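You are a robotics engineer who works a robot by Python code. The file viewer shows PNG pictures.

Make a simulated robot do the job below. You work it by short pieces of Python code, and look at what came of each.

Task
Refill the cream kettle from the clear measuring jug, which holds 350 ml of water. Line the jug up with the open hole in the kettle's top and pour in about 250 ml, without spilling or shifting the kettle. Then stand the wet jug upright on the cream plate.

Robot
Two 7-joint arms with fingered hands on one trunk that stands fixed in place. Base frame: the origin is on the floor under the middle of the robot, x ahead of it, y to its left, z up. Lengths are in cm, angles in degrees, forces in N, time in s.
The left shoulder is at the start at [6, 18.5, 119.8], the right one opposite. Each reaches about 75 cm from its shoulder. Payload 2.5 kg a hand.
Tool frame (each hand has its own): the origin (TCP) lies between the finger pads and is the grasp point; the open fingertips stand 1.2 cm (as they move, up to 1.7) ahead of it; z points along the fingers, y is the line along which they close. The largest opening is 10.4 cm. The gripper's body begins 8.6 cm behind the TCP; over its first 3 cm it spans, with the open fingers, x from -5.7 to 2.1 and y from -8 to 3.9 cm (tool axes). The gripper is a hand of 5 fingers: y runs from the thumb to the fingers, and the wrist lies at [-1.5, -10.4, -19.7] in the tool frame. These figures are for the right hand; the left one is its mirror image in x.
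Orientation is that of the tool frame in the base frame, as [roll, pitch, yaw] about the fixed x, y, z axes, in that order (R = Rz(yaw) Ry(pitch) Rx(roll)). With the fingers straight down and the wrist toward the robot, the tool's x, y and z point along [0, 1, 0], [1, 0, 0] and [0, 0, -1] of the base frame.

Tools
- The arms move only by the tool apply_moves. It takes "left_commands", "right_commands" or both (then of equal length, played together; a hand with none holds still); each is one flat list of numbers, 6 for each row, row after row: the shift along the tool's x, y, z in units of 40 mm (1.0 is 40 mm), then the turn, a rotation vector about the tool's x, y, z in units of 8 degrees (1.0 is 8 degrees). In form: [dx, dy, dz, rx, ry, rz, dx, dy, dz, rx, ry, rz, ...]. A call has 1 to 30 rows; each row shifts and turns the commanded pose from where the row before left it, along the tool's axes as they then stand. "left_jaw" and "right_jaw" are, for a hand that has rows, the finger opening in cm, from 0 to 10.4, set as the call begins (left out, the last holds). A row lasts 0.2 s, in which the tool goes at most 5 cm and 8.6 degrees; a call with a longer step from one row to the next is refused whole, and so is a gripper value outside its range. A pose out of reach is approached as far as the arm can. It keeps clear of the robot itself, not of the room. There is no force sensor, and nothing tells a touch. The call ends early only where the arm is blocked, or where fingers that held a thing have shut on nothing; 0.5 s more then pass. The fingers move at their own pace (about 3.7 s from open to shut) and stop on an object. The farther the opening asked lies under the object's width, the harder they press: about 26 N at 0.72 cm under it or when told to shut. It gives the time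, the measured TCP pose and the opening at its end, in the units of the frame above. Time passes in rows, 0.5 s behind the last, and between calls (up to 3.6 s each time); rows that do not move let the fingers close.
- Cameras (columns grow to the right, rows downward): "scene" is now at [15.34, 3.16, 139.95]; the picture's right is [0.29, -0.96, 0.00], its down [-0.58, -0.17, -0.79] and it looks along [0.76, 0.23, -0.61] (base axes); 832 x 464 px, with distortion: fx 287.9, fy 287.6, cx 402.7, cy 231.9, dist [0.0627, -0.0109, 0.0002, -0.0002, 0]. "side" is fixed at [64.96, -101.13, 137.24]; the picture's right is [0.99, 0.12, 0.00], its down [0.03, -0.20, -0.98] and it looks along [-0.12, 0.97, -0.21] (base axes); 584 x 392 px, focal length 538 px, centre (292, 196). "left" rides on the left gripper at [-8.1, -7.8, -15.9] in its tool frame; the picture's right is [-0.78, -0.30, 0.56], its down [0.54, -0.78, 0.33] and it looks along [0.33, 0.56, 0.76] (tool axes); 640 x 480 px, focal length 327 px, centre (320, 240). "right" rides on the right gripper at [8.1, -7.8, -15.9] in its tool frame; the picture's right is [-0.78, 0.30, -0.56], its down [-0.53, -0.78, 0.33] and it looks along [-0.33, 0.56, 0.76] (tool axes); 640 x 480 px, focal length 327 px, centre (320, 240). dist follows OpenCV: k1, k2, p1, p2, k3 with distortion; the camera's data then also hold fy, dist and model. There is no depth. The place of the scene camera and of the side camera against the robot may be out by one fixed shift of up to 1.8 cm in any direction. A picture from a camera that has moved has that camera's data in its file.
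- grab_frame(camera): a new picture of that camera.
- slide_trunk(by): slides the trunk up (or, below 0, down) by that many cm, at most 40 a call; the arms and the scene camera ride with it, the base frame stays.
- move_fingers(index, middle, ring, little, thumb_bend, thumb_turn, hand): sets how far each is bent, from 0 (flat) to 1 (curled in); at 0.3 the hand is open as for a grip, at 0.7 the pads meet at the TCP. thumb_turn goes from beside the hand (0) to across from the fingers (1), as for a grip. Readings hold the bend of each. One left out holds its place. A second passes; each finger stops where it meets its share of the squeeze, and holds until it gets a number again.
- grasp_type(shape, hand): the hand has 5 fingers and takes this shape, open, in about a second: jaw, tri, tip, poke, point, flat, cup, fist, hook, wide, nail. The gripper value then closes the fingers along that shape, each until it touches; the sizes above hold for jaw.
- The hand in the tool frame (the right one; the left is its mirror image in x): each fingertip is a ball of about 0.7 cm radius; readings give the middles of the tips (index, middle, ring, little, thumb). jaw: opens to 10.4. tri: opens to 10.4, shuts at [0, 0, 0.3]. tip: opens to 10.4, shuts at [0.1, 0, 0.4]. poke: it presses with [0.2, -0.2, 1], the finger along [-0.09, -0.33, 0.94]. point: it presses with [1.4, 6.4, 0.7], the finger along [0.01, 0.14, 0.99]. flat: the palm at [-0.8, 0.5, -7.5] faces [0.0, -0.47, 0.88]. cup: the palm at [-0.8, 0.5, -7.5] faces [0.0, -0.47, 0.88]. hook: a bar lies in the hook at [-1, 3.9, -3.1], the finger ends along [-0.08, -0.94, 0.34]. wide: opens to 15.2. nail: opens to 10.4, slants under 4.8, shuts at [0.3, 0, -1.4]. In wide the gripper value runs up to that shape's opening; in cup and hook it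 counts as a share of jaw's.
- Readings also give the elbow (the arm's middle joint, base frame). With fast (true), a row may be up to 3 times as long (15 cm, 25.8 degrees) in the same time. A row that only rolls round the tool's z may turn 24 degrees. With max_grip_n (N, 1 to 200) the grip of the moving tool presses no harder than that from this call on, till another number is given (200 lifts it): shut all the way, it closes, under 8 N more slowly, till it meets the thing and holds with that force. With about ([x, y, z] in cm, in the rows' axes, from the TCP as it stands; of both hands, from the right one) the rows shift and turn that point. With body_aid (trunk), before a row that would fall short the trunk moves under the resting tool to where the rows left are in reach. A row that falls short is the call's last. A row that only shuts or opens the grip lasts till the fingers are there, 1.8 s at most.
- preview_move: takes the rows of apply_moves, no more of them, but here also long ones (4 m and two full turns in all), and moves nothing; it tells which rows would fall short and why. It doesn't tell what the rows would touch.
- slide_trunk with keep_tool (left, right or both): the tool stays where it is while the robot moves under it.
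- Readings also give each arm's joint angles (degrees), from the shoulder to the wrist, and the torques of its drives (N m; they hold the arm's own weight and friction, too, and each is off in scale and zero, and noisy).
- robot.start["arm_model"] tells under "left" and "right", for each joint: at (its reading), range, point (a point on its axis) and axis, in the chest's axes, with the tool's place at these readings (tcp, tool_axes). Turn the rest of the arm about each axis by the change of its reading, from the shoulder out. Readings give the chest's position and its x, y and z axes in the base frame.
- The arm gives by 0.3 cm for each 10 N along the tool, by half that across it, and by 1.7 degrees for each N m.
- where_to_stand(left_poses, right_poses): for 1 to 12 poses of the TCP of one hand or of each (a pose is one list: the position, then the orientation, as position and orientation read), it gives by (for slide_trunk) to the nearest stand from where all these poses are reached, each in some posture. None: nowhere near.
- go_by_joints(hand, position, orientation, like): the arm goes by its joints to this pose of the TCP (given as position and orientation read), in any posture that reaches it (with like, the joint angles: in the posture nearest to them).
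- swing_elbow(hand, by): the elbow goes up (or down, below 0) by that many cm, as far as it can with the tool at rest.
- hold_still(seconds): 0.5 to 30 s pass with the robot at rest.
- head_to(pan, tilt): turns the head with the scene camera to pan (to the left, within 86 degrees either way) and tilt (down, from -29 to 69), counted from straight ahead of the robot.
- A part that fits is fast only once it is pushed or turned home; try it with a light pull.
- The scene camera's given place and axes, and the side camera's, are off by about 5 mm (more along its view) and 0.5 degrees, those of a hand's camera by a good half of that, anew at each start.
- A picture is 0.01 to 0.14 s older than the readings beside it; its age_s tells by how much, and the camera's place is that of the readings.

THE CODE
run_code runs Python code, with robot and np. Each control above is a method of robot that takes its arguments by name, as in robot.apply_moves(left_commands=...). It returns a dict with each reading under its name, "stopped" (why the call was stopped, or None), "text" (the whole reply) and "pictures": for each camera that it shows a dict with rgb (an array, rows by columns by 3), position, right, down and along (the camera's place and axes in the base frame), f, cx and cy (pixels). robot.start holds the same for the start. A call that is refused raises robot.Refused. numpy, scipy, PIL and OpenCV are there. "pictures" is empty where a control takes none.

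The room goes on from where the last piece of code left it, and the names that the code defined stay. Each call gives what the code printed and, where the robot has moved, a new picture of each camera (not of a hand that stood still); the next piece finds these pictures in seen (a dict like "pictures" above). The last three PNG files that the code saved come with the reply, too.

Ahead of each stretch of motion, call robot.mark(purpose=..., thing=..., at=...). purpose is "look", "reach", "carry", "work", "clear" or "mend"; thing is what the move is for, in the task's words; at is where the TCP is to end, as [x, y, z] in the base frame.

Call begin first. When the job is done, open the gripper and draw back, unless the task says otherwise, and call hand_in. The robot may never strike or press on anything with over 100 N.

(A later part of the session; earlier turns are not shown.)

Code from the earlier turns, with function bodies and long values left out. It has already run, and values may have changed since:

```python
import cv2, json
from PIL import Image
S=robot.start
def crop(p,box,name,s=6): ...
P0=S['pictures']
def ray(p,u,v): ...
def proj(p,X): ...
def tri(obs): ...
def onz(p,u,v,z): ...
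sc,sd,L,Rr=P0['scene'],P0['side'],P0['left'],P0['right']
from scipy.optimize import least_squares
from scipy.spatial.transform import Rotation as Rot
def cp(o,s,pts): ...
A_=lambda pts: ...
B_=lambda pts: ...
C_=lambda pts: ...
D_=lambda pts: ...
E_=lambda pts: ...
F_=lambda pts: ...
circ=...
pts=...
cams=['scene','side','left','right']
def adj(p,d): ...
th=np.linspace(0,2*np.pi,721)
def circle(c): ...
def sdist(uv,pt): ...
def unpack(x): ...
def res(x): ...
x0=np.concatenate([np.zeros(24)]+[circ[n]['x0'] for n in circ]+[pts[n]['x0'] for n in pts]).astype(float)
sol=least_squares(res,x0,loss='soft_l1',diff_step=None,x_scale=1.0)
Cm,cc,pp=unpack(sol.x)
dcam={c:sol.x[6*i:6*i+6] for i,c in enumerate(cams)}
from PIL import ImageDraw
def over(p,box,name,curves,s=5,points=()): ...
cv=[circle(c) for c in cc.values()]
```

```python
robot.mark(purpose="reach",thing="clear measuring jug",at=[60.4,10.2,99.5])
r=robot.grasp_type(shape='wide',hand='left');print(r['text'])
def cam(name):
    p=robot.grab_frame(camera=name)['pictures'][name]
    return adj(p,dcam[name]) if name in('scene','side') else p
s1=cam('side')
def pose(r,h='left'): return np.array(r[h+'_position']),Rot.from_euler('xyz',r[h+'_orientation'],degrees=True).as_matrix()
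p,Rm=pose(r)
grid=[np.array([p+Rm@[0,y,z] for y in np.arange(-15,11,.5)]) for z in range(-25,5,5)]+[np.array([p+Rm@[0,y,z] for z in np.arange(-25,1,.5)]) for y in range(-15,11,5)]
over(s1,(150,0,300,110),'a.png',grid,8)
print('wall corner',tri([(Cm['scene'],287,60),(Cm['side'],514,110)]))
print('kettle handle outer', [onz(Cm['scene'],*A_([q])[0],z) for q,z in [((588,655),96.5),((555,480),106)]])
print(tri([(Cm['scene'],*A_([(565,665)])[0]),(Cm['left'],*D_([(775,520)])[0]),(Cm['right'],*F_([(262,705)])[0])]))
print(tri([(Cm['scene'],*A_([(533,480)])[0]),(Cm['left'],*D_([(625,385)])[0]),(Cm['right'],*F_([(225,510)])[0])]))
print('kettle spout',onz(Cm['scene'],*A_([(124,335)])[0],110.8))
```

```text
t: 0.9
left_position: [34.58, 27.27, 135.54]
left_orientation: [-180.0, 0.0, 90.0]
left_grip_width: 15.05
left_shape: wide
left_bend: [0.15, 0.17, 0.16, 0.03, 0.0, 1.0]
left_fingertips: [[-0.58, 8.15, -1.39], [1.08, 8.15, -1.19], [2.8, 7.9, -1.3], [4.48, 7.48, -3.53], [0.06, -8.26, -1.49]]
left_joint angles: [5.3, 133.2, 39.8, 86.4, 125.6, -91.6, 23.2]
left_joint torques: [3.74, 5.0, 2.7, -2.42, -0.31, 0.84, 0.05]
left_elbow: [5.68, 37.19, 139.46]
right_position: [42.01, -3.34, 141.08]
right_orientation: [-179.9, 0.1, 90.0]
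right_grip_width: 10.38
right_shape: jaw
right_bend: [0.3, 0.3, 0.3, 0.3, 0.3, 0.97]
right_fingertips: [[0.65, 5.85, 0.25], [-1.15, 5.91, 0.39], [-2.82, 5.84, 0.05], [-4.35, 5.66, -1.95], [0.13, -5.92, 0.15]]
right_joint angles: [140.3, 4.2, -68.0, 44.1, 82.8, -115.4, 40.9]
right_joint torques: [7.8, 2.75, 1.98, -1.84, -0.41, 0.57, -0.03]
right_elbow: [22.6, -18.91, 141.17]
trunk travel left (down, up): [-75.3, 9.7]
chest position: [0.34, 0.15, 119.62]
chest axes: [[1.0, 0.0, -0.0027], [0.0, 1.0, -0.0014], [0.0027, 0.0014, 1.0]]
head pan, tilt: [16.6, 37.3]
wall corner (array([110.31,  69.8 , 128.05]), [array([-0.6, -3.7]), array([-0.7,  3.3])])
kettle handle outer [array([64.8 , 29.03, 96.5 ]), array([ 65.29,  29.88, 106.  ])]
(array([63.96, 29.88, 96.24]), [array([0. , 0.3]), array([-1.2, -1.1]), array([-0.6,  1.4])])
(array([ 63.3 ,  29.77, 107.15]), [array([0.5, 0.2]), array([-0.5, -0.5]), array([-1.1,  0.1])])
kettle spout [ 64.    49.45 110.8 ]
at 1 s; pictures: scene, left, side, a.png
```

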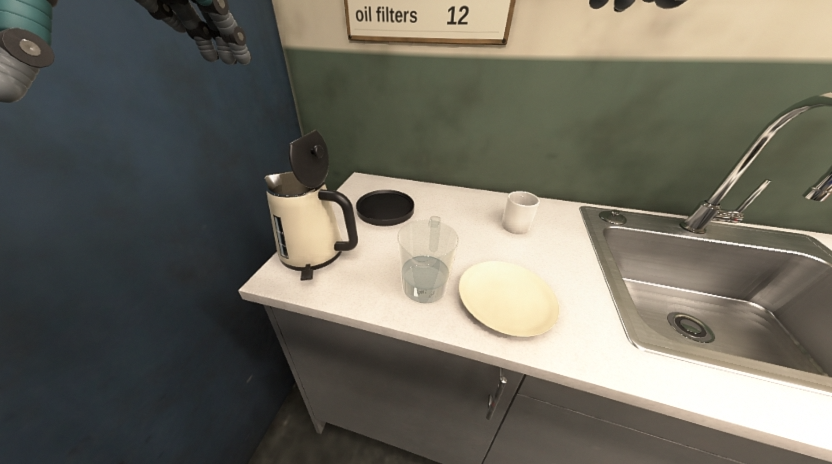

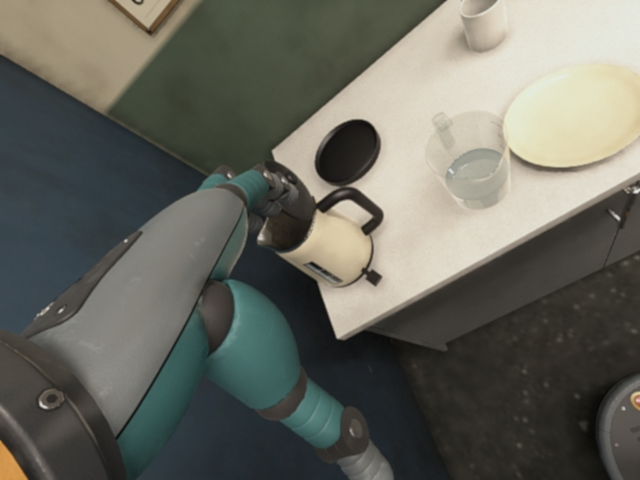

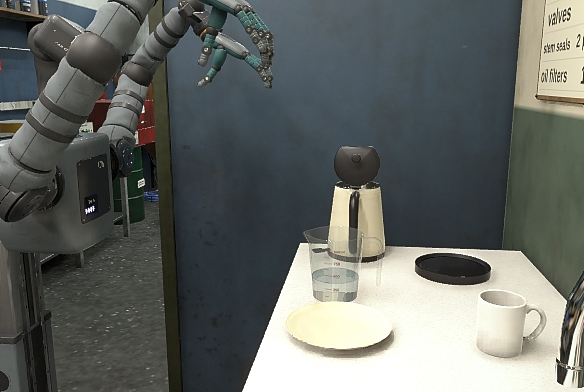

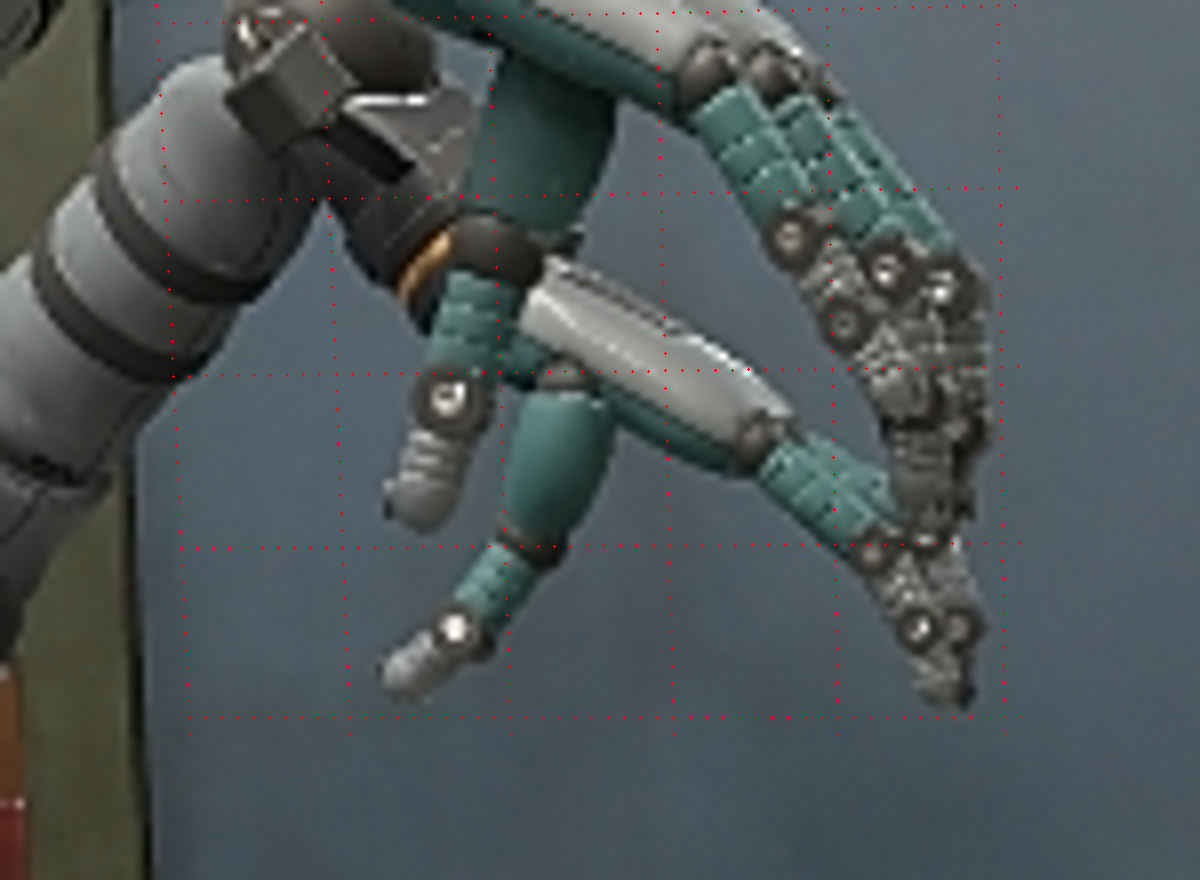

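```python
from scipy.spatial.transform import Slerp
from scipy.spatial import cKDTree
def Rup(az):
    a=np.radians(az);z=np.array([np.cos(a),np.sin(a),0]);x=np.array([0,0,-1.]);return np.stack([x,np.cross(z,x),z],1)
def eul(Rm): return list(Rot.from_matrix(Rm).as_euler('xyz',degrees=True))
cmd=pose(r)
def rows_of(path,start=None):
    p,Rm=start or cmd;out=[]
    for q,Q in path:
        out+=list(Rm.T@(q-p)/4)+list(np.degrees(Rot.from_matrix(Rm.T@Q).as_rotvec())/8);p,Rm=q,Q
    return [float(v) for v in out]
def stat(path,start=None):
    a=np.array(rows_of(path,start)).reshape(-1,6);return len(a),(np.linalg.norm(a[:,:3],axis=1)*4).max().round(2),(np.linalg.norm(a[:,3:],axis=1)*8).max().round(2)
def go(path,**kw):
    global cmd,r
    r=robot.apply_moves(left_commands=rows_of(path),**kw)
    cmd=path[-1] if not r['stopped'] else pose(r)
    p,Rm=pose(r)
    print('stopped:',r['stopped'],'| t',r['t'],'pos',p,'err',p-path[-1][0],'rot err',np.degrees(Rot.from_matrix(Rm@path[-1][1].T).as_rotvec()))
    for k in('left_grip_width','left_bend','left_fingertips','left_joint angles','left_joint torques','left_elbow','chest position'): print(k,r[k])
    return r
def seg(a,b,ra,rb,n=6): return [list(np.array(a)+(np.array(b)-a)*t)+[ra+(rb-ra)*t] for t in np.linspace(0,1,n)]
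H=[]
for x in(-.6,1.1,2.8,4.5): H+=seg([x,2.8,-8.45],[x,6.4,-5.1],1.3,1.1)+seg([x,6.4,-5.1],[x,8.3,-2.9],1.1,1)+seg([x,8.3,-2.9],[x,8.15,-1.3],1,.8)+seg([x,-4,-12],[x,2.8,-8.45],1.7,1.5)
H+=seg([0,-3,-10],[0,-4.3,-5.5],1.7,1.15)+seg([0,-4.3,-5.5],[0,-6.7,-2.9],1.1,.95)+seg([0,-6.7,-2.9],[0,-8.26,-1.5],.95,.75)
H+=seg([1.5,-5.5,-13.2],[1.5,-10.4,-19.7],3.2,4.2)+seg([-8.1,-7.8,-15.9],[-3,-7.8,-15.9],3,2.5,3)
H=np.array(H)
def cone(c,r0,r1,z0,z1,n=30): return np.concatenate([circle([c[0],c[1],z0+(z1-z0)*t,r0+(r1-r0)*t])[::8] for t in np.linspace(0,1,n)])
KC=np.array([64.3,42.2])
kp=[cone(KC,8.1,6.4,91,111)]
kp.append(np.array([[64+a,37.4+e,116.6+b] for a in np.arange(-6.2,6.3,.5) for b in np.arange(-6,4.7,.5) for e in(.5,-1.5) if a*a+b*b<39]))
kp.append(cone([63.6,29.8],1.4,1.4,95,108.5));kp.append(cone([63.7,33],2.5,2.5,107,110,5));kp.append(cone([54.1,37],2,2,92.5,94,3));kp.append(cone([64.6,48.5],1,2,108,111,4))
KT=cKDTree(np.concatenate(kp))
JC=np.array([60.08,11.15,91.05])
# jug frame: x toward spout, z up, origin at the base centre
Jp=np.concatenate([cone([0,0],4.95,5.95,0,14.3),cone([0,0],0.1,4.9,0,0,6)]+[cone([3+1.5*t,0],2.7,2.7,11.8+2.5*t,11.8+2.5*t,1) for t in np.linspace(0,1,6)]+[np.array([[-x,y,z] for x in(9,10) for y in(-1,0,1) for z in np.arange(2.6,13.5,.5)]+[[-x,y,z] for x in np.arange(6,10,.5) for y in(-1,1) for z in(12.5,13.6)])])
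Rz=lambda a:Rot.from_euler('z',a,degrees=True).as_matrix()
Ry=lambda a:Rot.from_euler('y',a,degrees=True).as_matrix()
JT=cKDTree(Jp@Rz(181).T+JC)
def clr(T,q,Q): return (T.query(H[:,:3]@Q.T+q)[0]-H[:,3]).min()
ease=lambda t:t*t*(3-2*t)
def bez(P,t):
    P=[np.array(a,float) for a in P]
    while len(P)>1:P=[a+(b-a)*t for a,b in zip(P,P[1:])]
    return P[0]
def slerp(A,B,t): return A@Rot.from_rotvec(Rot.from_matrix(A.T@B).as_rotvec()*t).as_matrix()
pre=np.array([56.2,17.2,100.5]);Rpre=Rup(-62)
N=22
path1=[(bez([cmd[0],[42,27,122],[50,23,105],pre],ease(t)),slerp(cmd[1],Rpre,ease(min(1,t*1.08)))) for t in np.arange(1,N+1)/N]
G=np.array([60.0,11.15,98.6]);RG=Rup(-79)
path2=[(bez([pre,[59,15,98.8],G],ease(t)),slerp(Rpre,RG,ease(t))) for t in np.arange(1,9)/8]
print(stat(path1),[(round(clr(KT,*a),1),round(clr(JT,*a),1)) for a in path1+path2])
pv=robot.preview_move(left_commands=rows_of(path1+path2));print(pv['text'],pv.keys())
# whole job, coarse
def tool_from_jug(pj,Rj,inh): return pj+Rj@inh[0],Rj@inh[1]
inh=(Rz(181).T@(G-JC),Rz(181).T@RG)
LIP=np.array([7.1,0,14.3])
for az in(-60,-75,-90):
    f=Rz(az)[:,0];lip=np.array([*KC,114])-2*f
    key=[path1[10],path1[-1],path2[-1],(G+[-3,0,12],RG),(np.array([45,30,115.]),Rup(-30))]
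    for t in(0,30,55,68,80):
        Rj=Rz(az)@Ry(t);l=lip+(np.array([0,0,1.])*6-f*5)*max(0,(55-t)/55)
        key.append(tool_from_jug(l-Rj@LIP,Rj,inh))
    print(az,[k[0] for k in key[5:]],[round(clr(KT,*k),1) for k in key]);print(robot.preview_move(left_commands=rows_of(key))['text'])
```

```text
(22, np.float64(3.2), np.float64(6.86)) [(np.float64(22.5), np.float64(34.9)), (np.float64(21.7), np.float64(34.3)), (np.float64(20.4), np.float64(33.2)), (np.float64(18.8), np.float64(31.8)), (np.float64(16.8), np.float64(30.0)), (np.float64(14.7), np.float64(27.9)), (np.float64(12.3), np.float64(25.6)), (np.float64(10.1), np.float64(23.1)), (np.float64(8.2), np.float64(20.5)), (np.float64(6.6), np.float64(17.8)), (np.float64(6.2), np.float64(15.2)), (np.float64(6.6), np.float64(12.8)), (np.float64(5.5), np.float64(10.7)), (np.float64(4.8), np.float64(9.0)), (np.float64(3.8), np.float64(7.7)), (np.float64(3.2), np.float64(6.8)), (np.float64(2.9), np.float64(6.3)), (np.float64(3.0), np.float64(5.8)), (np.float64(3.3), np.float64(5.5)), (np.float64(3.6), np.float64(5.2)), (np.float64(3.8), np.float64(5.0)), (np.float64(3.8), np.float64(4.9)), (np.float64(3.9), np.float64(4.7)), (np.float64(4.2), np.float64(4.2)), (np.float64(4.7), np.float64(3.6)), (np.float64(5.3), np.float64(3.0)), (np.float64(5.6), np.float64(2.2)), (np.float64(6.3), np.float64(1.3)), (np.float64(6.1), np.float64(0.7)), (np.float64(6.0), np.float64(0.4))]
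every row is in reach
left fingertips at the last pose, as now bent (base frame): [[67.7, 14.2, 99.1], [67.7, 14.0, 97.4], [67.4, 14.0, 95.7], [66.6, 16.1, 94.0], [51.4, 11.1, 98.5]] dict_keys(['stopped', 'text', 'every row is in reach', 'left fingertips at the last pose, as now bent (base frame)', 'pictures'])
-60 [array([ 57.29,  54.34, 113.25]), array([ 57.44,  54.09, 114.39]), array([ 58.52,  52.21, 115.88]), array([ 58.85,  51.63, 117.98]), array([ 59.37,  50.74, 119.74])] [np.float64(6.2), np.float64(3.8), np.float64(6.0), np.float64(8.3), np.float64(9.1), np.float64(1.4), np.float64(-0.6), np.float64(-0.6), np.float64(0.5), np.float64(1.3)]
every row is in reach
left fingertips at the last pose, as now bent (base frame): [[56.4, 50.1, 127.4], [55.7, 51.7, 127.2], [54.9, 53.0, 126.6], [52.3, 53.3, 125.5], [59.9, 49.5, 111.3]]
-75 [array([ 60.67,  55.74, 113.25]), array([ 60.75,  55.46, 114.39]), array([ 61.31,  53.36, 115.88]), array([ 61.48,  52.72, 117.98]), array([ 61.75,  51.73, 119.74])] [np.float64(6.2), np.float64(3.8), np.float64(6.0), np.float64(8.3), np.float64(9.1), np.float64(1.4), np.float64(-0.6), np.float64(-0.5), np.float64(0.2), np.float64(0.4)]
left hand would fall short: row 8, 9, 10 (row 8: joint 7 at its end (1 is at the shoulder); short by 1.4 cm and 12.0 degrees; another posture of the arm reaches the last pose; with body_aid the robot looks for a place from which the rows are in reach)
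left fingertips at the last pose, as now bent (base frame): [[58.7, 51.8, 127.4], [58.5, 53.5, 127.2], [58.0, 55.1, 126.6], [55.6, 56.0, 125.5], [62.0, 50.4, 111.3]]
-90 [array([ 64.3 ,  56.22, 113.25]), array([ 64.3 ,  55.93, 114.39]), array([ 64.3 ,  53.76, 115.88]), array([ 64.3 ,  53.09, 117.98]), array([ 64.3 ,  52.07, 119.74])] [np.float64(6.2), np.float64(3.8), np.float64(6.0), np.float64(8.3), np.float64(9.1), np.float64(1.3), np.float64(-0.6), np.float64(-0.6), np.float64(-0.7), np.float64(-0.3)]
left hand would fall short: row 9, 10 (row 9: the arm is stretched; short by 0.8 cm and 5.0 degrees; the last pose is in reach with the trunk moved by -10.0 cm; with body_aid the robot looks for a place from which the rows are in reach)
left fingertips at the last pose, as now bent (base frame): [[61.4, 52.9, 127.4], [61.5, 54.6, 127.2], [61.5, 56.2, 126.6], [59.4, 57.8, 125.5], [64.1, 50.7, 111.3]]
at 1 s; pictures: scene, side
```

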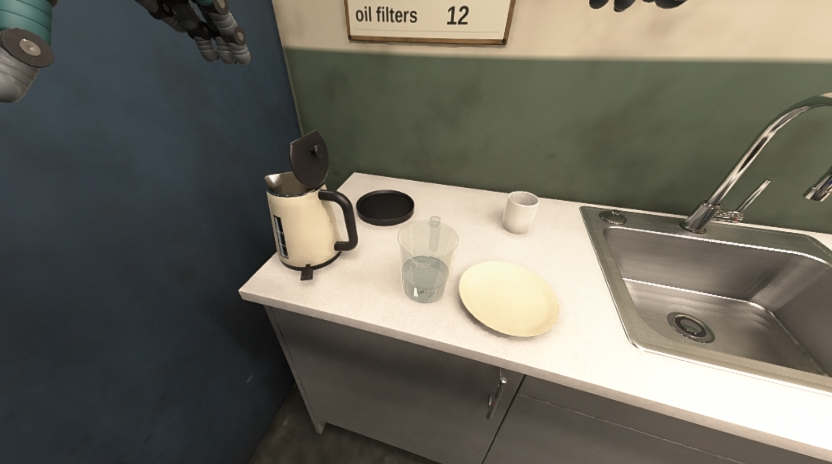

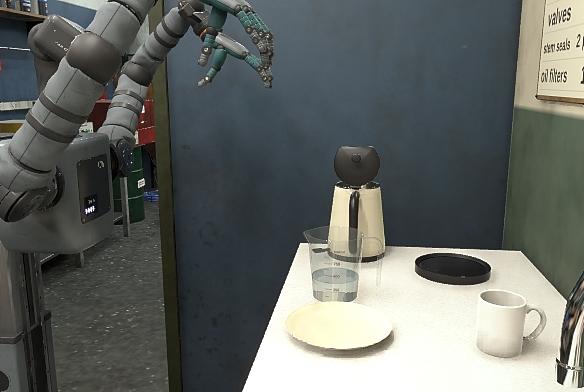

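```python
AM=S['arm_model']['left'];q0=np.array(AM['at']);rng=np.array(AM['range'])
CH=np.array(S['chest position']);CA=np.array(S['chest axes']).T
def fk(q,dz=0):
    Rm=np.eye(3);t=np.zeros(3);pts_=[];axs=[]
    for i in range(7):
        a=np.array(AM['axis'][i]);a=a/np.linalg.norm(a);c=np.array(AM['point'][i])
        pts_.append(CH+[0,0,dz]+CA@(Rm@c+t));axs.append(CA@Rm@a)
        Ri=Rot.from_rotvec(a*np.radians(q[i]-q0[i])).as_matrix()
        t=t+Rm@(c-Ri@c);Rm=Rm@Ri
    return CH+[0,0,dz]+CA@(Rm@AM['tcp']+t),CA@Rm@np.array(AM['tool_axes']).T,np.array(pts_),np.array(axs)
def ik(q,p,Q,dz=0):
    q=np.array(q,float)
    for it in range(30):
        a,Rm,P,Ax=fk(q,dz);e=np.r_[(p-a)/20,Rot.from_matrix(Q@Rm.T).as_rotvec()]
        if np.linalg.norm(e)<1e-3:break
        J=np.r_[np.cross(Ax,a-P).T/20,Ax.T];q+=np.degrees(J.T@np.linalg.solve(J@J.T+1e-3*np.eye(6),e))
    return q
def dense(keys,start,n=10):
    out=[];a=start
    for b in keys:
        out+=[(a[0]+(b[0]-a[0])*t,slerp(a[1],b[1],t)) for t in np.arange(1,n+1)/n];a=b
    return out
print(fk(q0)[:2])
for az in(-30,-45,-60):
    f=Rz(az)[:,0];lip=np.array([*KC,114])-2*f
    key=[path1[10],path1[-1],path2[-1],(G+[-3,0,12],RG),(np.array([45,30,115.]),Rup(-30))]
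    for t in(0,30,55,68,80):
        Rj=Rz(az)@Ry(t);l=lip+(np.array([0,0,1.])*6-f*7)*max(0,(55-t)/55)
        key.append(tool_from_jug(l-Rj@LIP,Rj,inh))
    q=q0.copy();print(az,robot.preview_move(left_commands=rows_of(key))['text'].split('\n')[0])
    for i,(a,Q) in enumerate(dense(key,cmd)):
        q=ik(q,a,Q)
        if i%10==9: P=fk(q)[2];print(i//10,q.round(0),P[3].round(0),P[5].round(0))
```

```text
(array([ 34.27,  27.29, 135.35]), array([[-0.,  1.,  0.],
       [ 1.,  0., -0.],
       [-0.,  0., -1.]]))
-30 every row is in reach
0 [  2.  80.  17. 117.  92. -48.  57.] [  8.  45. 116.] [ 30.  37. 125.]
1 [ 12.  35. -12.  92. 104. -15.  23.] [12. 34. 98.] [38. 30. 99.]
2 [ 30.  21. -12.  63. 114. -42.   1.] [20. 28. 99.] [46. 29. 97.]
3 [ 32.  39. -21.  91. 101. -30.  39.] [ 19.  35. 102.] [ 43.  29. 109.]
4 [-11.  31.  28. 140.  22. -46. 108.] [ 3. 33. 97.] [ 23.  31. 114.]
5 [  56.    5.   17.   51. -102.  -90.  163.] [ 29.  21. 106.] [ 54.  28. 112.]
6 [  50.    9.    9.   49. -112.  -87.  150.] [ 28.  23. 104.] [ 52.  29. 106.]
7 [  45.   13.    3.   51. -120.  -79.  135.] [ 26.  25. 103.] [ 51.  29. 104.]
8 [  41.   16.    2.   61. -121.  -69.  123.] [ 24.  26. 101.] [ 49.  31. 105.]
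9 [  37.   18.    2.   68. -121.  -58.  113.] [ 23.  27. 100.] [ 48.  31. 106.]
-45 every row is in reach
0 [  2.  80.  17. 117.  92. -48.  57.] [  8.  45. 116.] [ 30.  37. 125.]
1 [ 12.  35. -12.  92. 104. -15.  23.] [12. 34. 98.] [38. 30. 99.]
2 [ 30.  21. -12.  63. 114. -42.   1.] [20. 28. 99.] [46. 29. 97.]
3 [ 32.  39. -21.  91. 101. -30.  39.] [ 19.  35. 102.] [ 43.  29. 109.]
4 [-11.  31.  28. 140.  22. -46. 108.] [ 3. 33. 97.] [ 23.  31. 114.]
5 [ 49.   8.  18.  64. -91. -72. 156.] [ 27.  23. 104.] [ 50.  31. 112.]
6 [  43.   15.    9.   60. -103.  -69.  151.] [ 25.  26. 102.] [ 49.  32. 106.]
7 [  39.   20.    1.   60. -111.  -64.  142.] [ 24.  28. 101.] [ 48.  33. 104.]
8 [  36.   24.    0.   65. -113.  -57.  134.] [ 22.  30. 101.] [ 47.  35. 105.]
9 [  34.   28.   -1.   70. -114.  -49.  127.] [ 21.  31. 101.] [ 46.  36. 106.]
-60 every row is in reach
0 [  2.  80.  17. 117.  92. -48.  57.] [  8.  45. 116.] [ 30.  37. 125.]
1 [ 12.  35. -12.  92. 104. -15.  23.] [12. 34. 98.] [38. 30. 99.]
2 [ 30.  21. -12.  63. 114. -42.   1.] [20. 28. 99.] [46. 29. 97.]
3 [ 32.  39. -21.  91. 101. -30.  39.] [ 19.  35. 102.] [ 43.  29. 109.]
4 [-11.  31.  28. 140.  22. -46. 108.] [ 3. 33. 97.] [ 23.  31. 114.]
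5 [ 46.  12.  21.  68. -79. -55. 149.] [ 26.  25. 103.] [ 48.  35. 112.]
6 [ 39.  21.  10.  63. -96. -52. 156.] [ 24.  28. 101.] [ 47.  36. 106.]
7 [  37.   28.   -0.   59. -108.  -52.  156.] [ 22.  31. 102.] [ 47.  38. 104.]
8 [  36.   33.   -3.   62. -112.  -48.  153.] [ 21.  33. 102.] [ 45.  40. 105.]
9 [  35.   38.   -6.   64. -116.  -44.  151.] [ 20.  35. 103.] [ 45.  41. 106.]
at 1 s; pictures: scene, side
```

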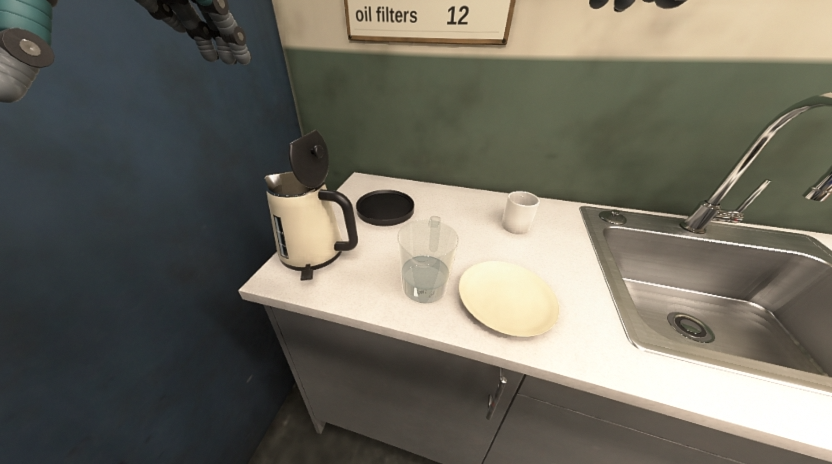

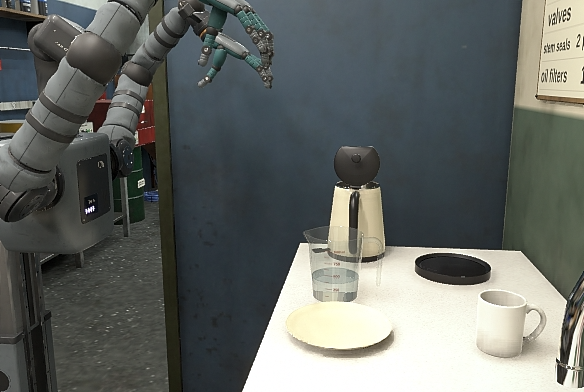

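```python
pre=np.array([56.8,17.0,100.5]);Rpre=Rup(-68)
N=22
path1=[(bez([cmd[0],[41,25,122],[50,20.5,105],pre],ease(t)),slerp(cmd[1],Rpre,ease(min(1,t*1.05)))) for t in np.arange(1,N+1)/N]
print(stat(path1),min(clr(KT,*a) for a in path1),min(clr(JT,*a) for a in path1))
pv=robot.preview_move(left_commands=rows_of(path1));print(pv['text'])
if pv['text'].startswith('every'):
    robot.mark(purpose="reach",thing="clear measuring jug",at=[float(v) for v in G])
    go(path1)
```

```text
(22, np.float64(3.24), np.float64(6.59)) 3.5336287416938363 4.330690759409661
left hand would fall short: row 14, 15, 16, 17, 18, 19, 20, 22 (row 14: joint 1, 5 at its end (1 is at the shoulder); short by 0.5 cm and 1.0 degrees; another posture of the arm reaches the last pose; with body_aid the robot looks for a place from which the rows are in reach)
left fingertips at the last pose, as now bent (base frame): [[63.8, 21.5, 101.0], [63.9, 21.3, 99.3], [63.6, 21.3, 97.6], [62.4, 23.2, 95.9], [48.5, 15.4, 100.4]]
at 1 s; pictures: scene, side
```

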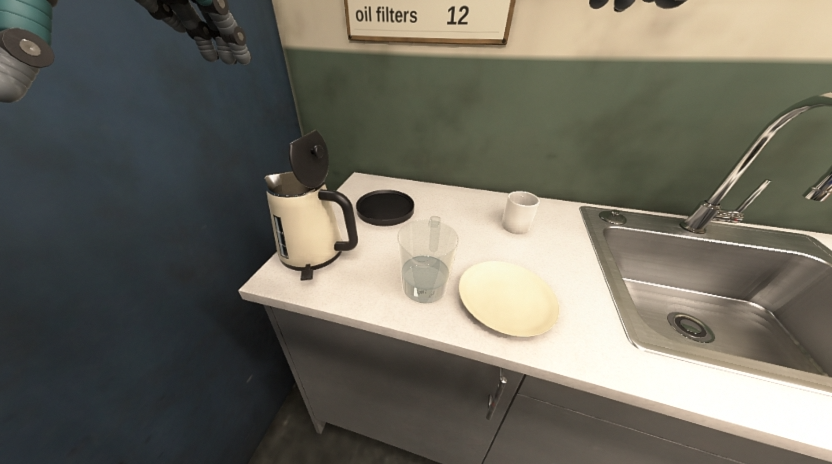

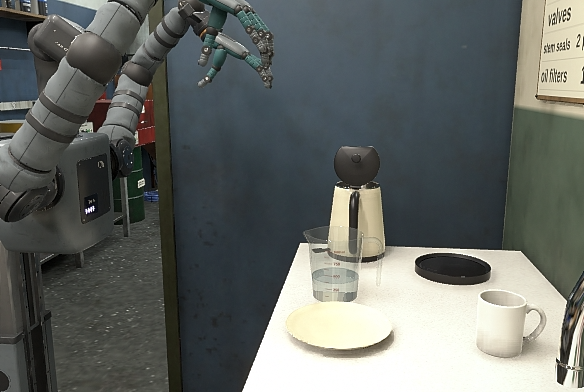

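```python
def rest_keys(az=-45):
    f=Rz(az)[:,0];lip=np.array([*KC,114.5])-2*f
    key=[(G,RG),(G+[-3,0,12],RG),(np.array([48,30,120.]),Rup(-30))]
    for t in(0,30,55,80):
        Rj=Rz(az)@Ry(t);l=lip+(np.array([0,0,1.])*10-f*7)*max(0,(55-t)/55)
        key.append(tool_from_jug(l-Rj@LIP,Rj,inh))
    return key
for name,c1,c2,pr,a,k in [('orig',[42,27,122],[50,23,105],[56.2,17.2,100.5],-62,1.08),('b',[38,27,122],[46,22,106],[56.8,17,100.5],-68,1.05),('c',[36,28,120],[44,22,104],[56.8,17,100.5],-68,1.05),('d',[38,29,124],[46,24,106],[56.8,17,100.5],-66,1.15)]:
    pa=[(bez([cmd[0],c1,c2,pr],ease(t)),slerp(cmd[1],Rup(a),ease(min(1,t*k)))) for t in np.arange(1,N+1)/N]
    print(name,round(min(clr(KT,*b) for b in pa),1),robot.preview_move(left_commands=rows_of(pa+rest_keys()))['text'].split('\n')[0])
for tp,a in(([56.8,17,100.5],-68),([52,19,107],-68)):
    qg=ik([20,30,-12,80,108,-25,12],np.array(tp,float),Rup(a));print(qg)
    for t in np.linspace(0,1,11):
        p_,Q,P,_=fk(q0+(qg-q0)*t);print(p_,P[3],round(clr(KT,p_,Q),1),round(clr(JT,p_,Q),1))
```

```text
orig 2.9 every row is in reach
b 3.8 every row is in reach
c 3.8 every row is in reach
d 3.5 every row is in reach
[ 15.75  31.97  -9.33  84.54 111.02 -26.67  13.76]
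[ 34.27  27.29 135.35] [  5.72  37.31 139.07] 22.9 35.1
[ 36.84  30.79 133.36] [  5.89  40.5  135.38] 19.2 34.6
[ 39.41  33.79 130.54] [  6.25  42.96 131.18] 15.3 33.6
[ 41.98  36.03 126.95] [  6.81  44.62 126.61] 11.4 32.0
[ 44.56  37.26 122.75] [  7.55  45.42 121.85] 7.6 29.9
[ 47.1   37.26 118.17] [  8.47  45.32 117.04] 3.7 27.1
[ 49.56  35.89 113.49] [  9.52  44.33 112.37] 0.5 23.6
[ 51.87  33.09 109.06] [ 10.68  42.48 107.98] -0.7 19.6
[ 53.92  28.91 105.2 ] [ 11.88  39.82 104.03] -0.5 15.0
[ 55.6   23.47 102.26] [ 13.07  36.46 100.64] -0.9 10.0
[ 56.8  17.  100.5] [14.19 32.5  97.94] 3.8 4.3
[  6.97  49.46  -7.67 104.17 107.6  -18.14  34.66]
[ 34.27  27.29 135.35] [  5.72  37.31 139.07] 22.9 35.1
[ 37.09  29.74 132.86] [  6.07  40.   136.04] 18.7 33.5
[ 39.75  31.65 129.88] [  6.45  42.22 132.64] 14.6 31.6
[ 42.22  32.87 126.5 ] [  6.88  43.89 128.93] 10.4 29.4
[ 44.47  33.3  122.89] [  7.33  44.98 125.02] 6.5 26.8
[ 46.49  32.86 119.22] [  7.81  45.46 120.98] 3.4 24.0
[ 48.24  31.53 115.7 ] [  8.3   45.32 116.92] 1.4 20.8
[ 49.68  29.36 112.54] [  8.79  44.57 112.92] 1.1 17.4
[ 50.81  26.44 109.93] [  9.27  43.21 109.08] 2.6 13.6
[ 51.59  22.92 108.05] [  9.72  41.28 105.49] 3.0 9.6
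[ 52.    18.99 107.  ] [ 10.15  38.82 102.24] 4.7 5.4
at 1 s; pictures: scene, side
```

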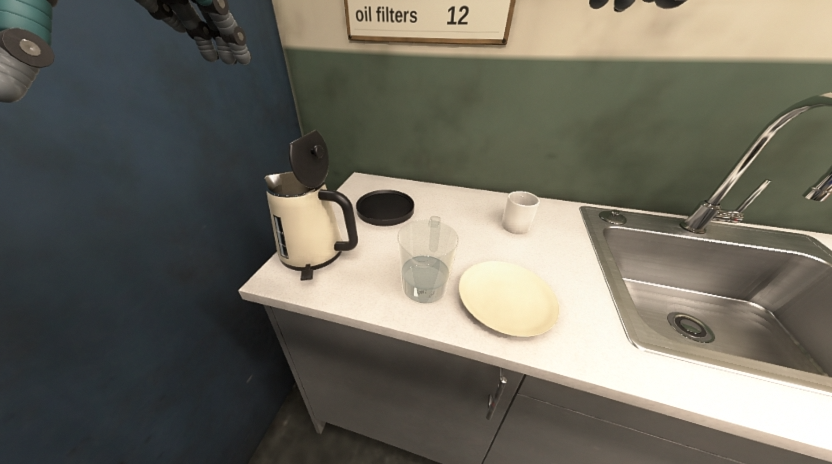

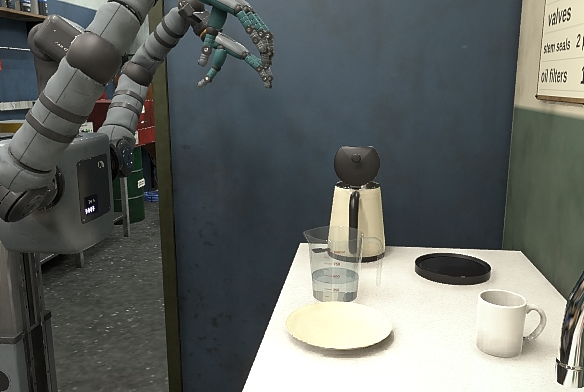

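```python
path1=[(bez([cmd[0],[37,27.5,121],[45,22,105],pre],ease(t)),slerp(cmd[1],Rpre,ease(min(1,t*1.05)))) for t in np.arange(1,N+1)/N]
pv=robot.preview_move(left_commands=rows_of(path1+rest_keys()));print(pv['text'])
if pv['text'].startswith('every'):
    robot.mark(purpose="reach",thing="clear measuring jug",at=[float(v) for v in G])
    go(path1)
```

```text
every row is in reach
left fingertips at the last pose, as now bent (base frame): [[54.7, 47.8, 127.9], [53.6, 49.2, 127.7], [52.4, 50.3, 127.1], [49.9, 49.9, 126.0], [58.2, 48.2, 111.8]]
stopped: None | t 6.2 pos [ 56.63  17.08 100.25] err [-0.17  0.08 -0.25] rot err [0.07 0.07 0.1 ]
left_grip_width 15.21
left_bend [0.14, 0.16, 0.13, 0.0, 0.0, 1.0]
left_fingertips [[-0.62, 8.17, -1.47], [1.13, 8.42, -1.29], [2.84, 8.25, -1.64], [4.5, 7.68, -3.74], [0.06, -8.26, -1.49]]
left_joint angles [14.2, 18.7, 6.4, 85.8, 92.0, -40.0, 18.8]
left_joint torques [7.57, 3.45, 1.37, 4.92, 0.57, 0.51, -0.04]
left_elbow [14.19, 27.38, 95.35]
chest position [0.4, 0.15, 119.79]
at 6 s; pictures: scene, left, side
```

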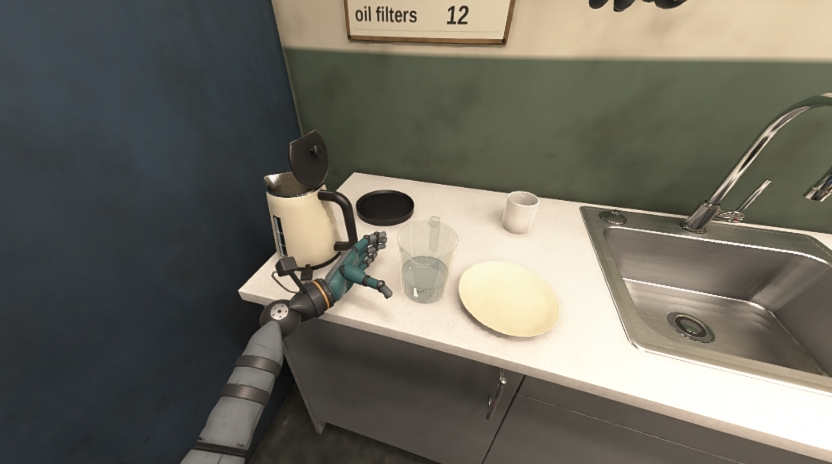

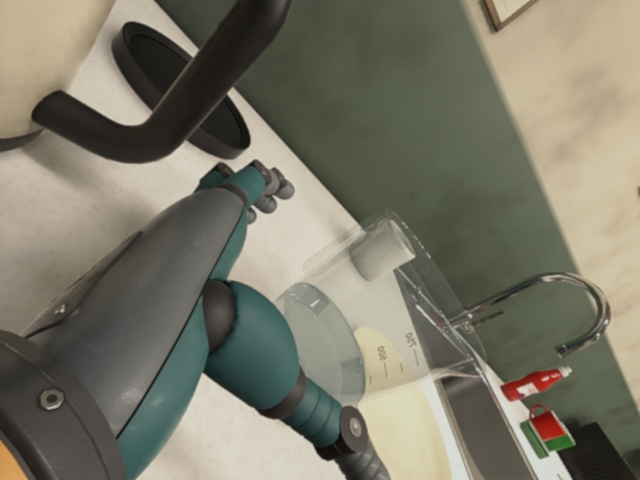

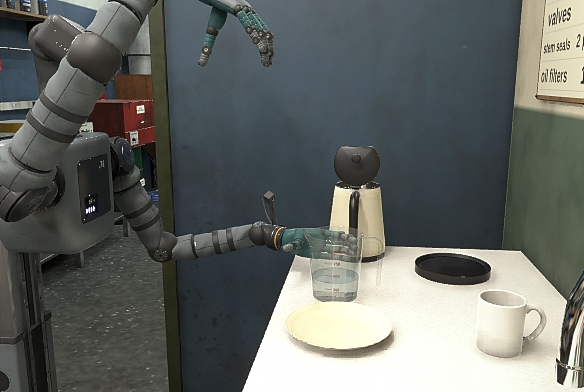

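```python
R0=pose(S)[1]
dl_t=np.r_[R0.T@dcam['left'][:3],R0.T@dcam['left'][3:]]
def adjL(p,Q): return adj(p,np.r_[Q@dl_t[:3],Q@dl_t[3:]])
P1={k:v for k,v in seen.items()};pose1=pose(r);r1=r
L1=adjL(P1['left'],pose1[1])
P1['right']=robot.grab_frame(camera='right')['pictures']['right']
tips=[pose1[0]+pose1[1]@t for t in np.array(r['left_fingertips'])]
over(L1,(240,150,520,450),'a.png',[circle(cc[k]) for k in('rim','water','bot','plate')],4,[pp['hend'],[53,11,105.3]]+tips)
over(adj(P1['side'],dcam['side']),(250,180,400,320),'b.png',[],7,tips)
over(adj(P1['right'],dcam['right']),(0,100,220,300),'c.png',[circle(cc['rim'])],5,tips)
```

```text
at 6 s; pictures: a.png, b.png, c.png
```

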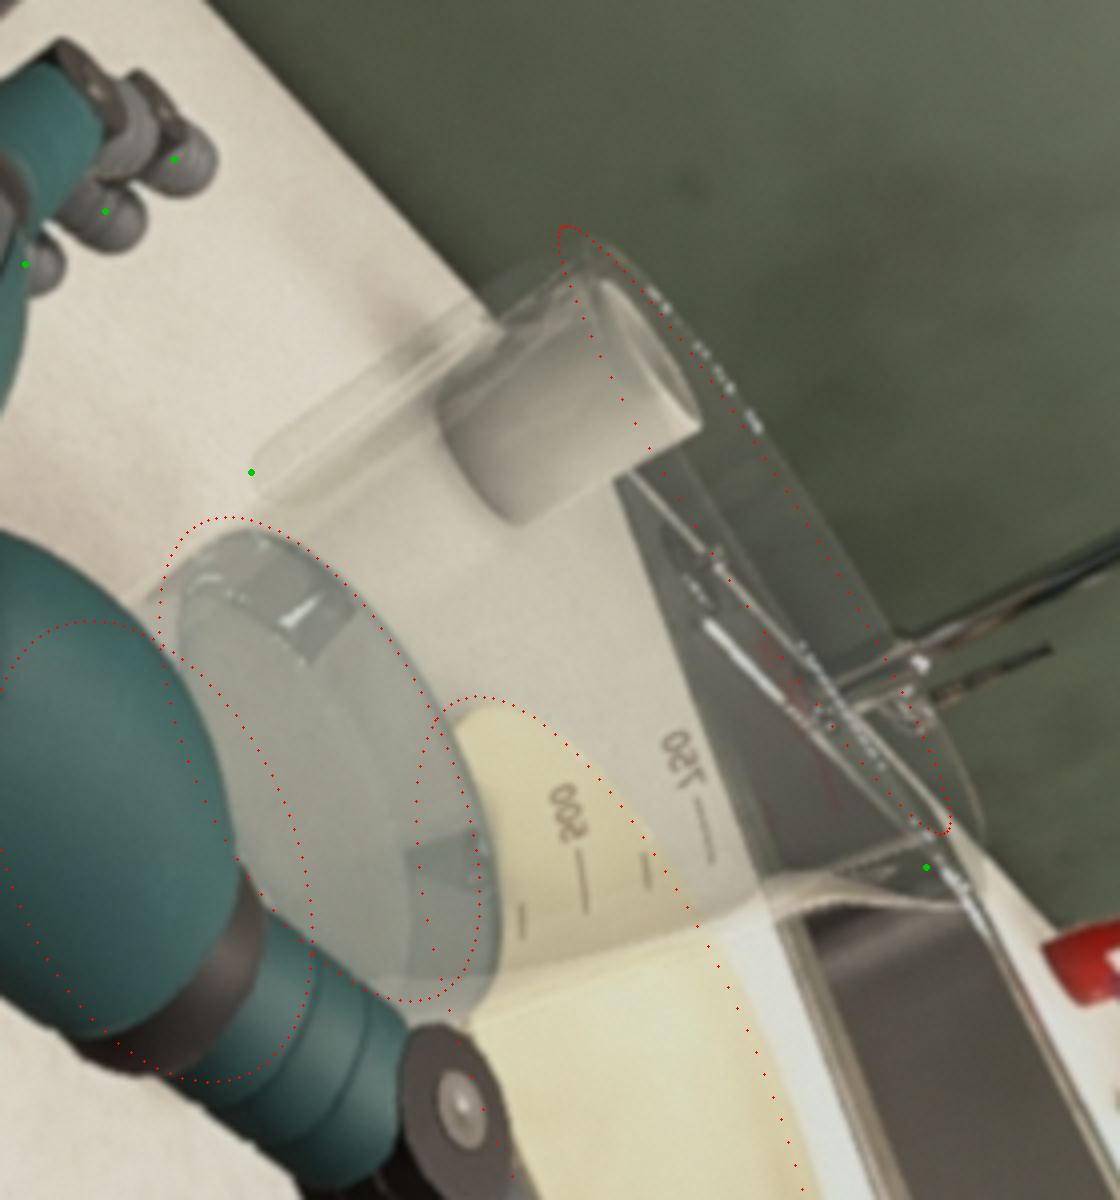

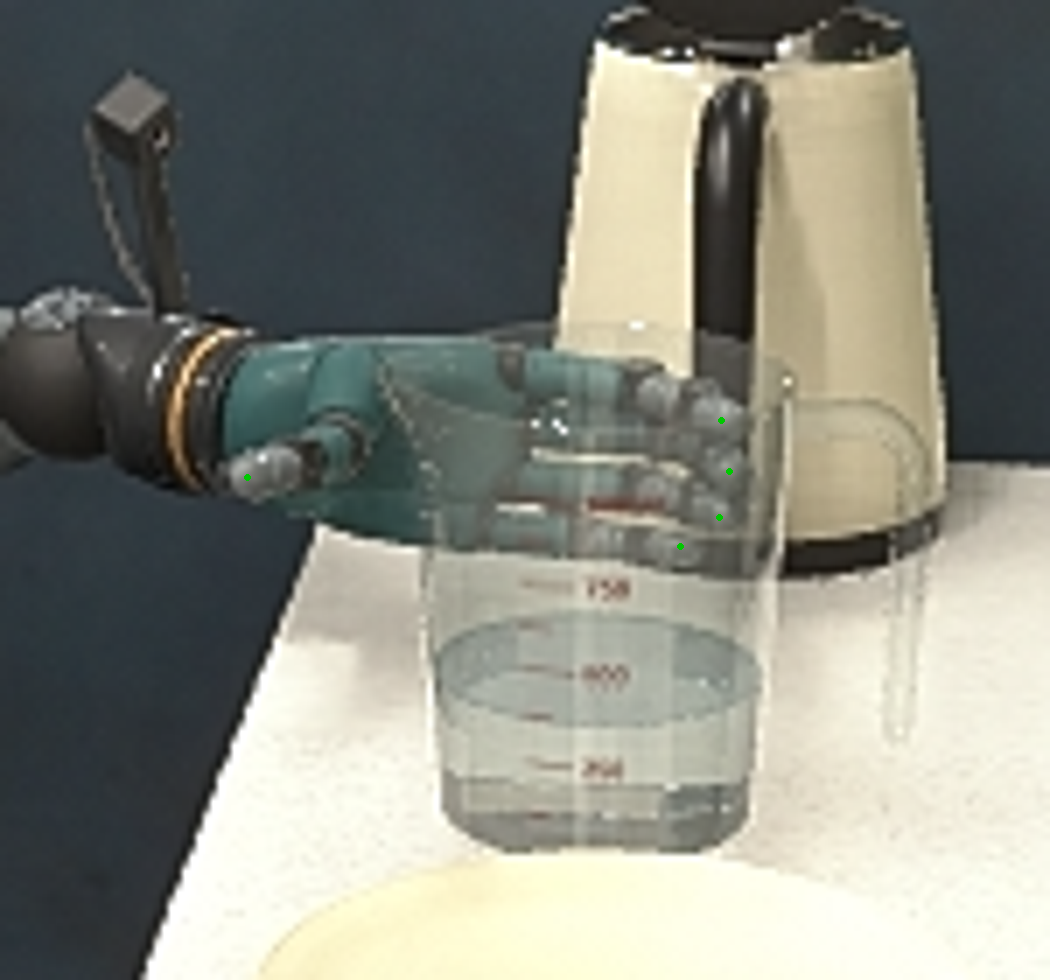

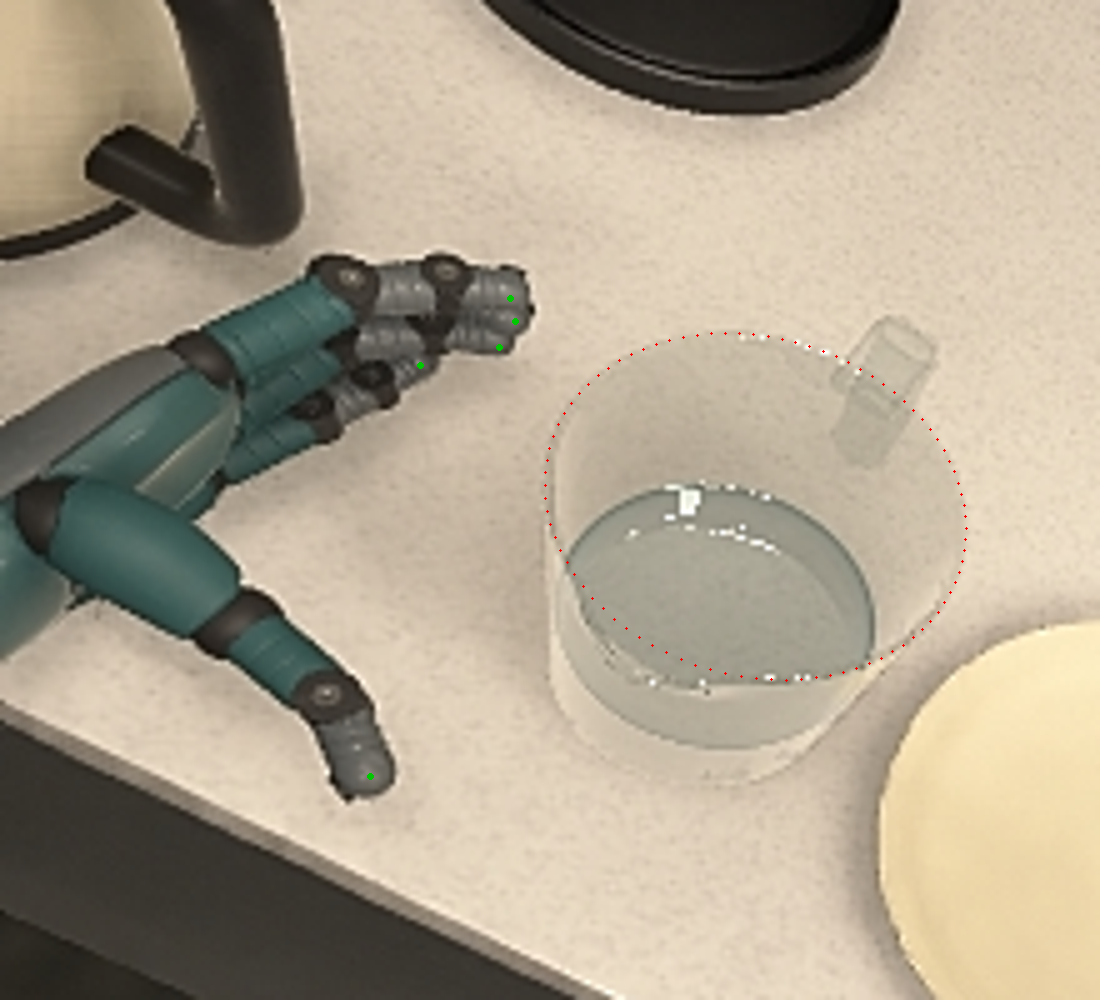

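```python
G_=lambda pts:cp((240,150),4,pts)
circ['rim']['obs']['L1']=G_([(655,295),(700,348),(757,425),(880,625),(600,243)])
circ['water']['obs']['L1']=G_([(250,530),(340,585),(440,715),(500,900),(490,990),(180,610),(200,555)])
circ['plate']['obs']['L1']=G_([(490,705),(600,783),(700,930),(775,1090)])
circ['tray']['obs']['L1']=[(128,21),(250,142),(185,53)]
pts['tip']['obs']={'side':B_([(166,512)])[0],'L1':G_([(975,903)])[0],'scene':A_([(912,779)])[0]}
ft={'side':{4:cp((250,180),7,[(251,475)])[0],0:cp((250,180),7,[(722,415)])[0]},
    'right':{4:cp((0,100),5,[(365,768)])[0],0:cp((0,100),5,[(508,290)])[0]},
    'L1':{0:G_([(183,162)])[0],1:G_([(113,220)])[0]}}
def res2(x):
    Cm,cc,pp=unpack(x[:-6]);r=list(x[-6:-3]/.08)+list(x[-3:]/.12)
    Q=pose1[1];d=x[12:18];Cm['L1']=adj(P1['left'],np.r_[Q@R0.T@d[:3],Q@R0.T@d[3:]]+x[-6:])
    for i,c in enumerate(cams):
        r+=list(x[6*i:6*i+3]/(1.0 if i<2 else .3))+list(x[6*i+3:6*i+6]/(.4 if i<2 else .25))
    for n in circ:
        for c,o in circ[n]['obs'].items():
            uv=proj(Cm[c],circle(cc[n])); r+=[sdist(uv,np.array(q))/.6 for q in o]
    for n in pts:
        for c,o in pts[n]['obs'].items(): r+=list((proj(Cm[c],pp[n])[0]-o)/(.8 if n not in('tip','hend') else 2))
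    for c in ft:
        for i,o in ft[c].items(): r+=list((proj(Cm[c],tips[i])[0]-o)/(2.5 if c=='L1' else 1))
    r+=[(pp['fl'][2]-pp['bl'][2])/.05,(cc['bot'][2]-pp['fl'][2]-.1)/.1,(cc['kbase'][2]-pp['fl'][2])/.15]
    r+=list((cc['rim'][:2]-cc['water'][:2])/.03)+list((cc['bot'][:2]-cc['water'][:2])/.03)+list((cc['ktop'][:2]-cc['kbase'][:2])/.05)
    return np.array(r)
sol2=least_squares(res2,np.r_[sol.x,np.zeros(6)],loss='soft_l1')
Cm,cc,pp=unpack(sol2.x[:-6]);dcam={c:sol2.x[6*i:6*i+6] for i,c in enumerate(cams)}
print(np.sqrt((sol2.fun**2).mean()),dcam,sol2.x[-6:],cc,pp,sep='\n')
dl_t=np.r_[R0.T@dcam['left'][:3],R0.T@dcam['left'][3:]]
over(adjL(P1['left'],pose1[1]),(240,150,520,450),'a.png',[circle(cc[k]) for k in('rim','water','bot','plate')],4,[pp['hend'],pp['tip']]+tips)
```

```text
0.7826526249949692
{'scene': array([ 0.33,  0.24,  0.49, -0.08, -0.28, -0.42]), 'side': array([-0.22, -0.13, -0.24,  0.07,  0.3 ,  0.12]), 'left': array([ 0.25,  0.28,  0.04, -0.18,  0.09, -0.31]), 'right': array([-0.11, -0.14, -0.09, -0.13,  0.01,  0.06])}
[ 0.05  0.02 -0.06  0.03 -0.04  0.01]
{'rim': array([ 59.88,  10.93, 105.42,   5.94]), 'water': array([59.88, 10.92, 95.88,  5.08]), 'bot': array([59.88, 10.93, 91.32,  4.92]), 'plate': array([61.41, -6.48, 92.79,  9.95]), 'tray': array([87.92, 29.78, 92.96,  9.07]), 'kbase': array([64.3 , 41.84, 91.18,  8.01]), 'ktop': array([ 64.32,  41.82, 110.23,   6.23])}
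{'fl': array([47.56, 49.91, 91.16]), 'bl': array([109.73,  49.87,  91.15]), 'knob': array([ 63.77,  34.2 , 118.55]), 'lidR': array([ 67.92,  36.8 , 121.16]), 'lidL': array([ 59.93,  37.42, 121.12]), 'sw': array([53.97, 36.71, 93.28]), 'hend': array([69.4 , 10.93, 93.93]), 'tip': array([ 52.8 ,  10.41, 105.36])}
at 6 s; pictures: a.png
```

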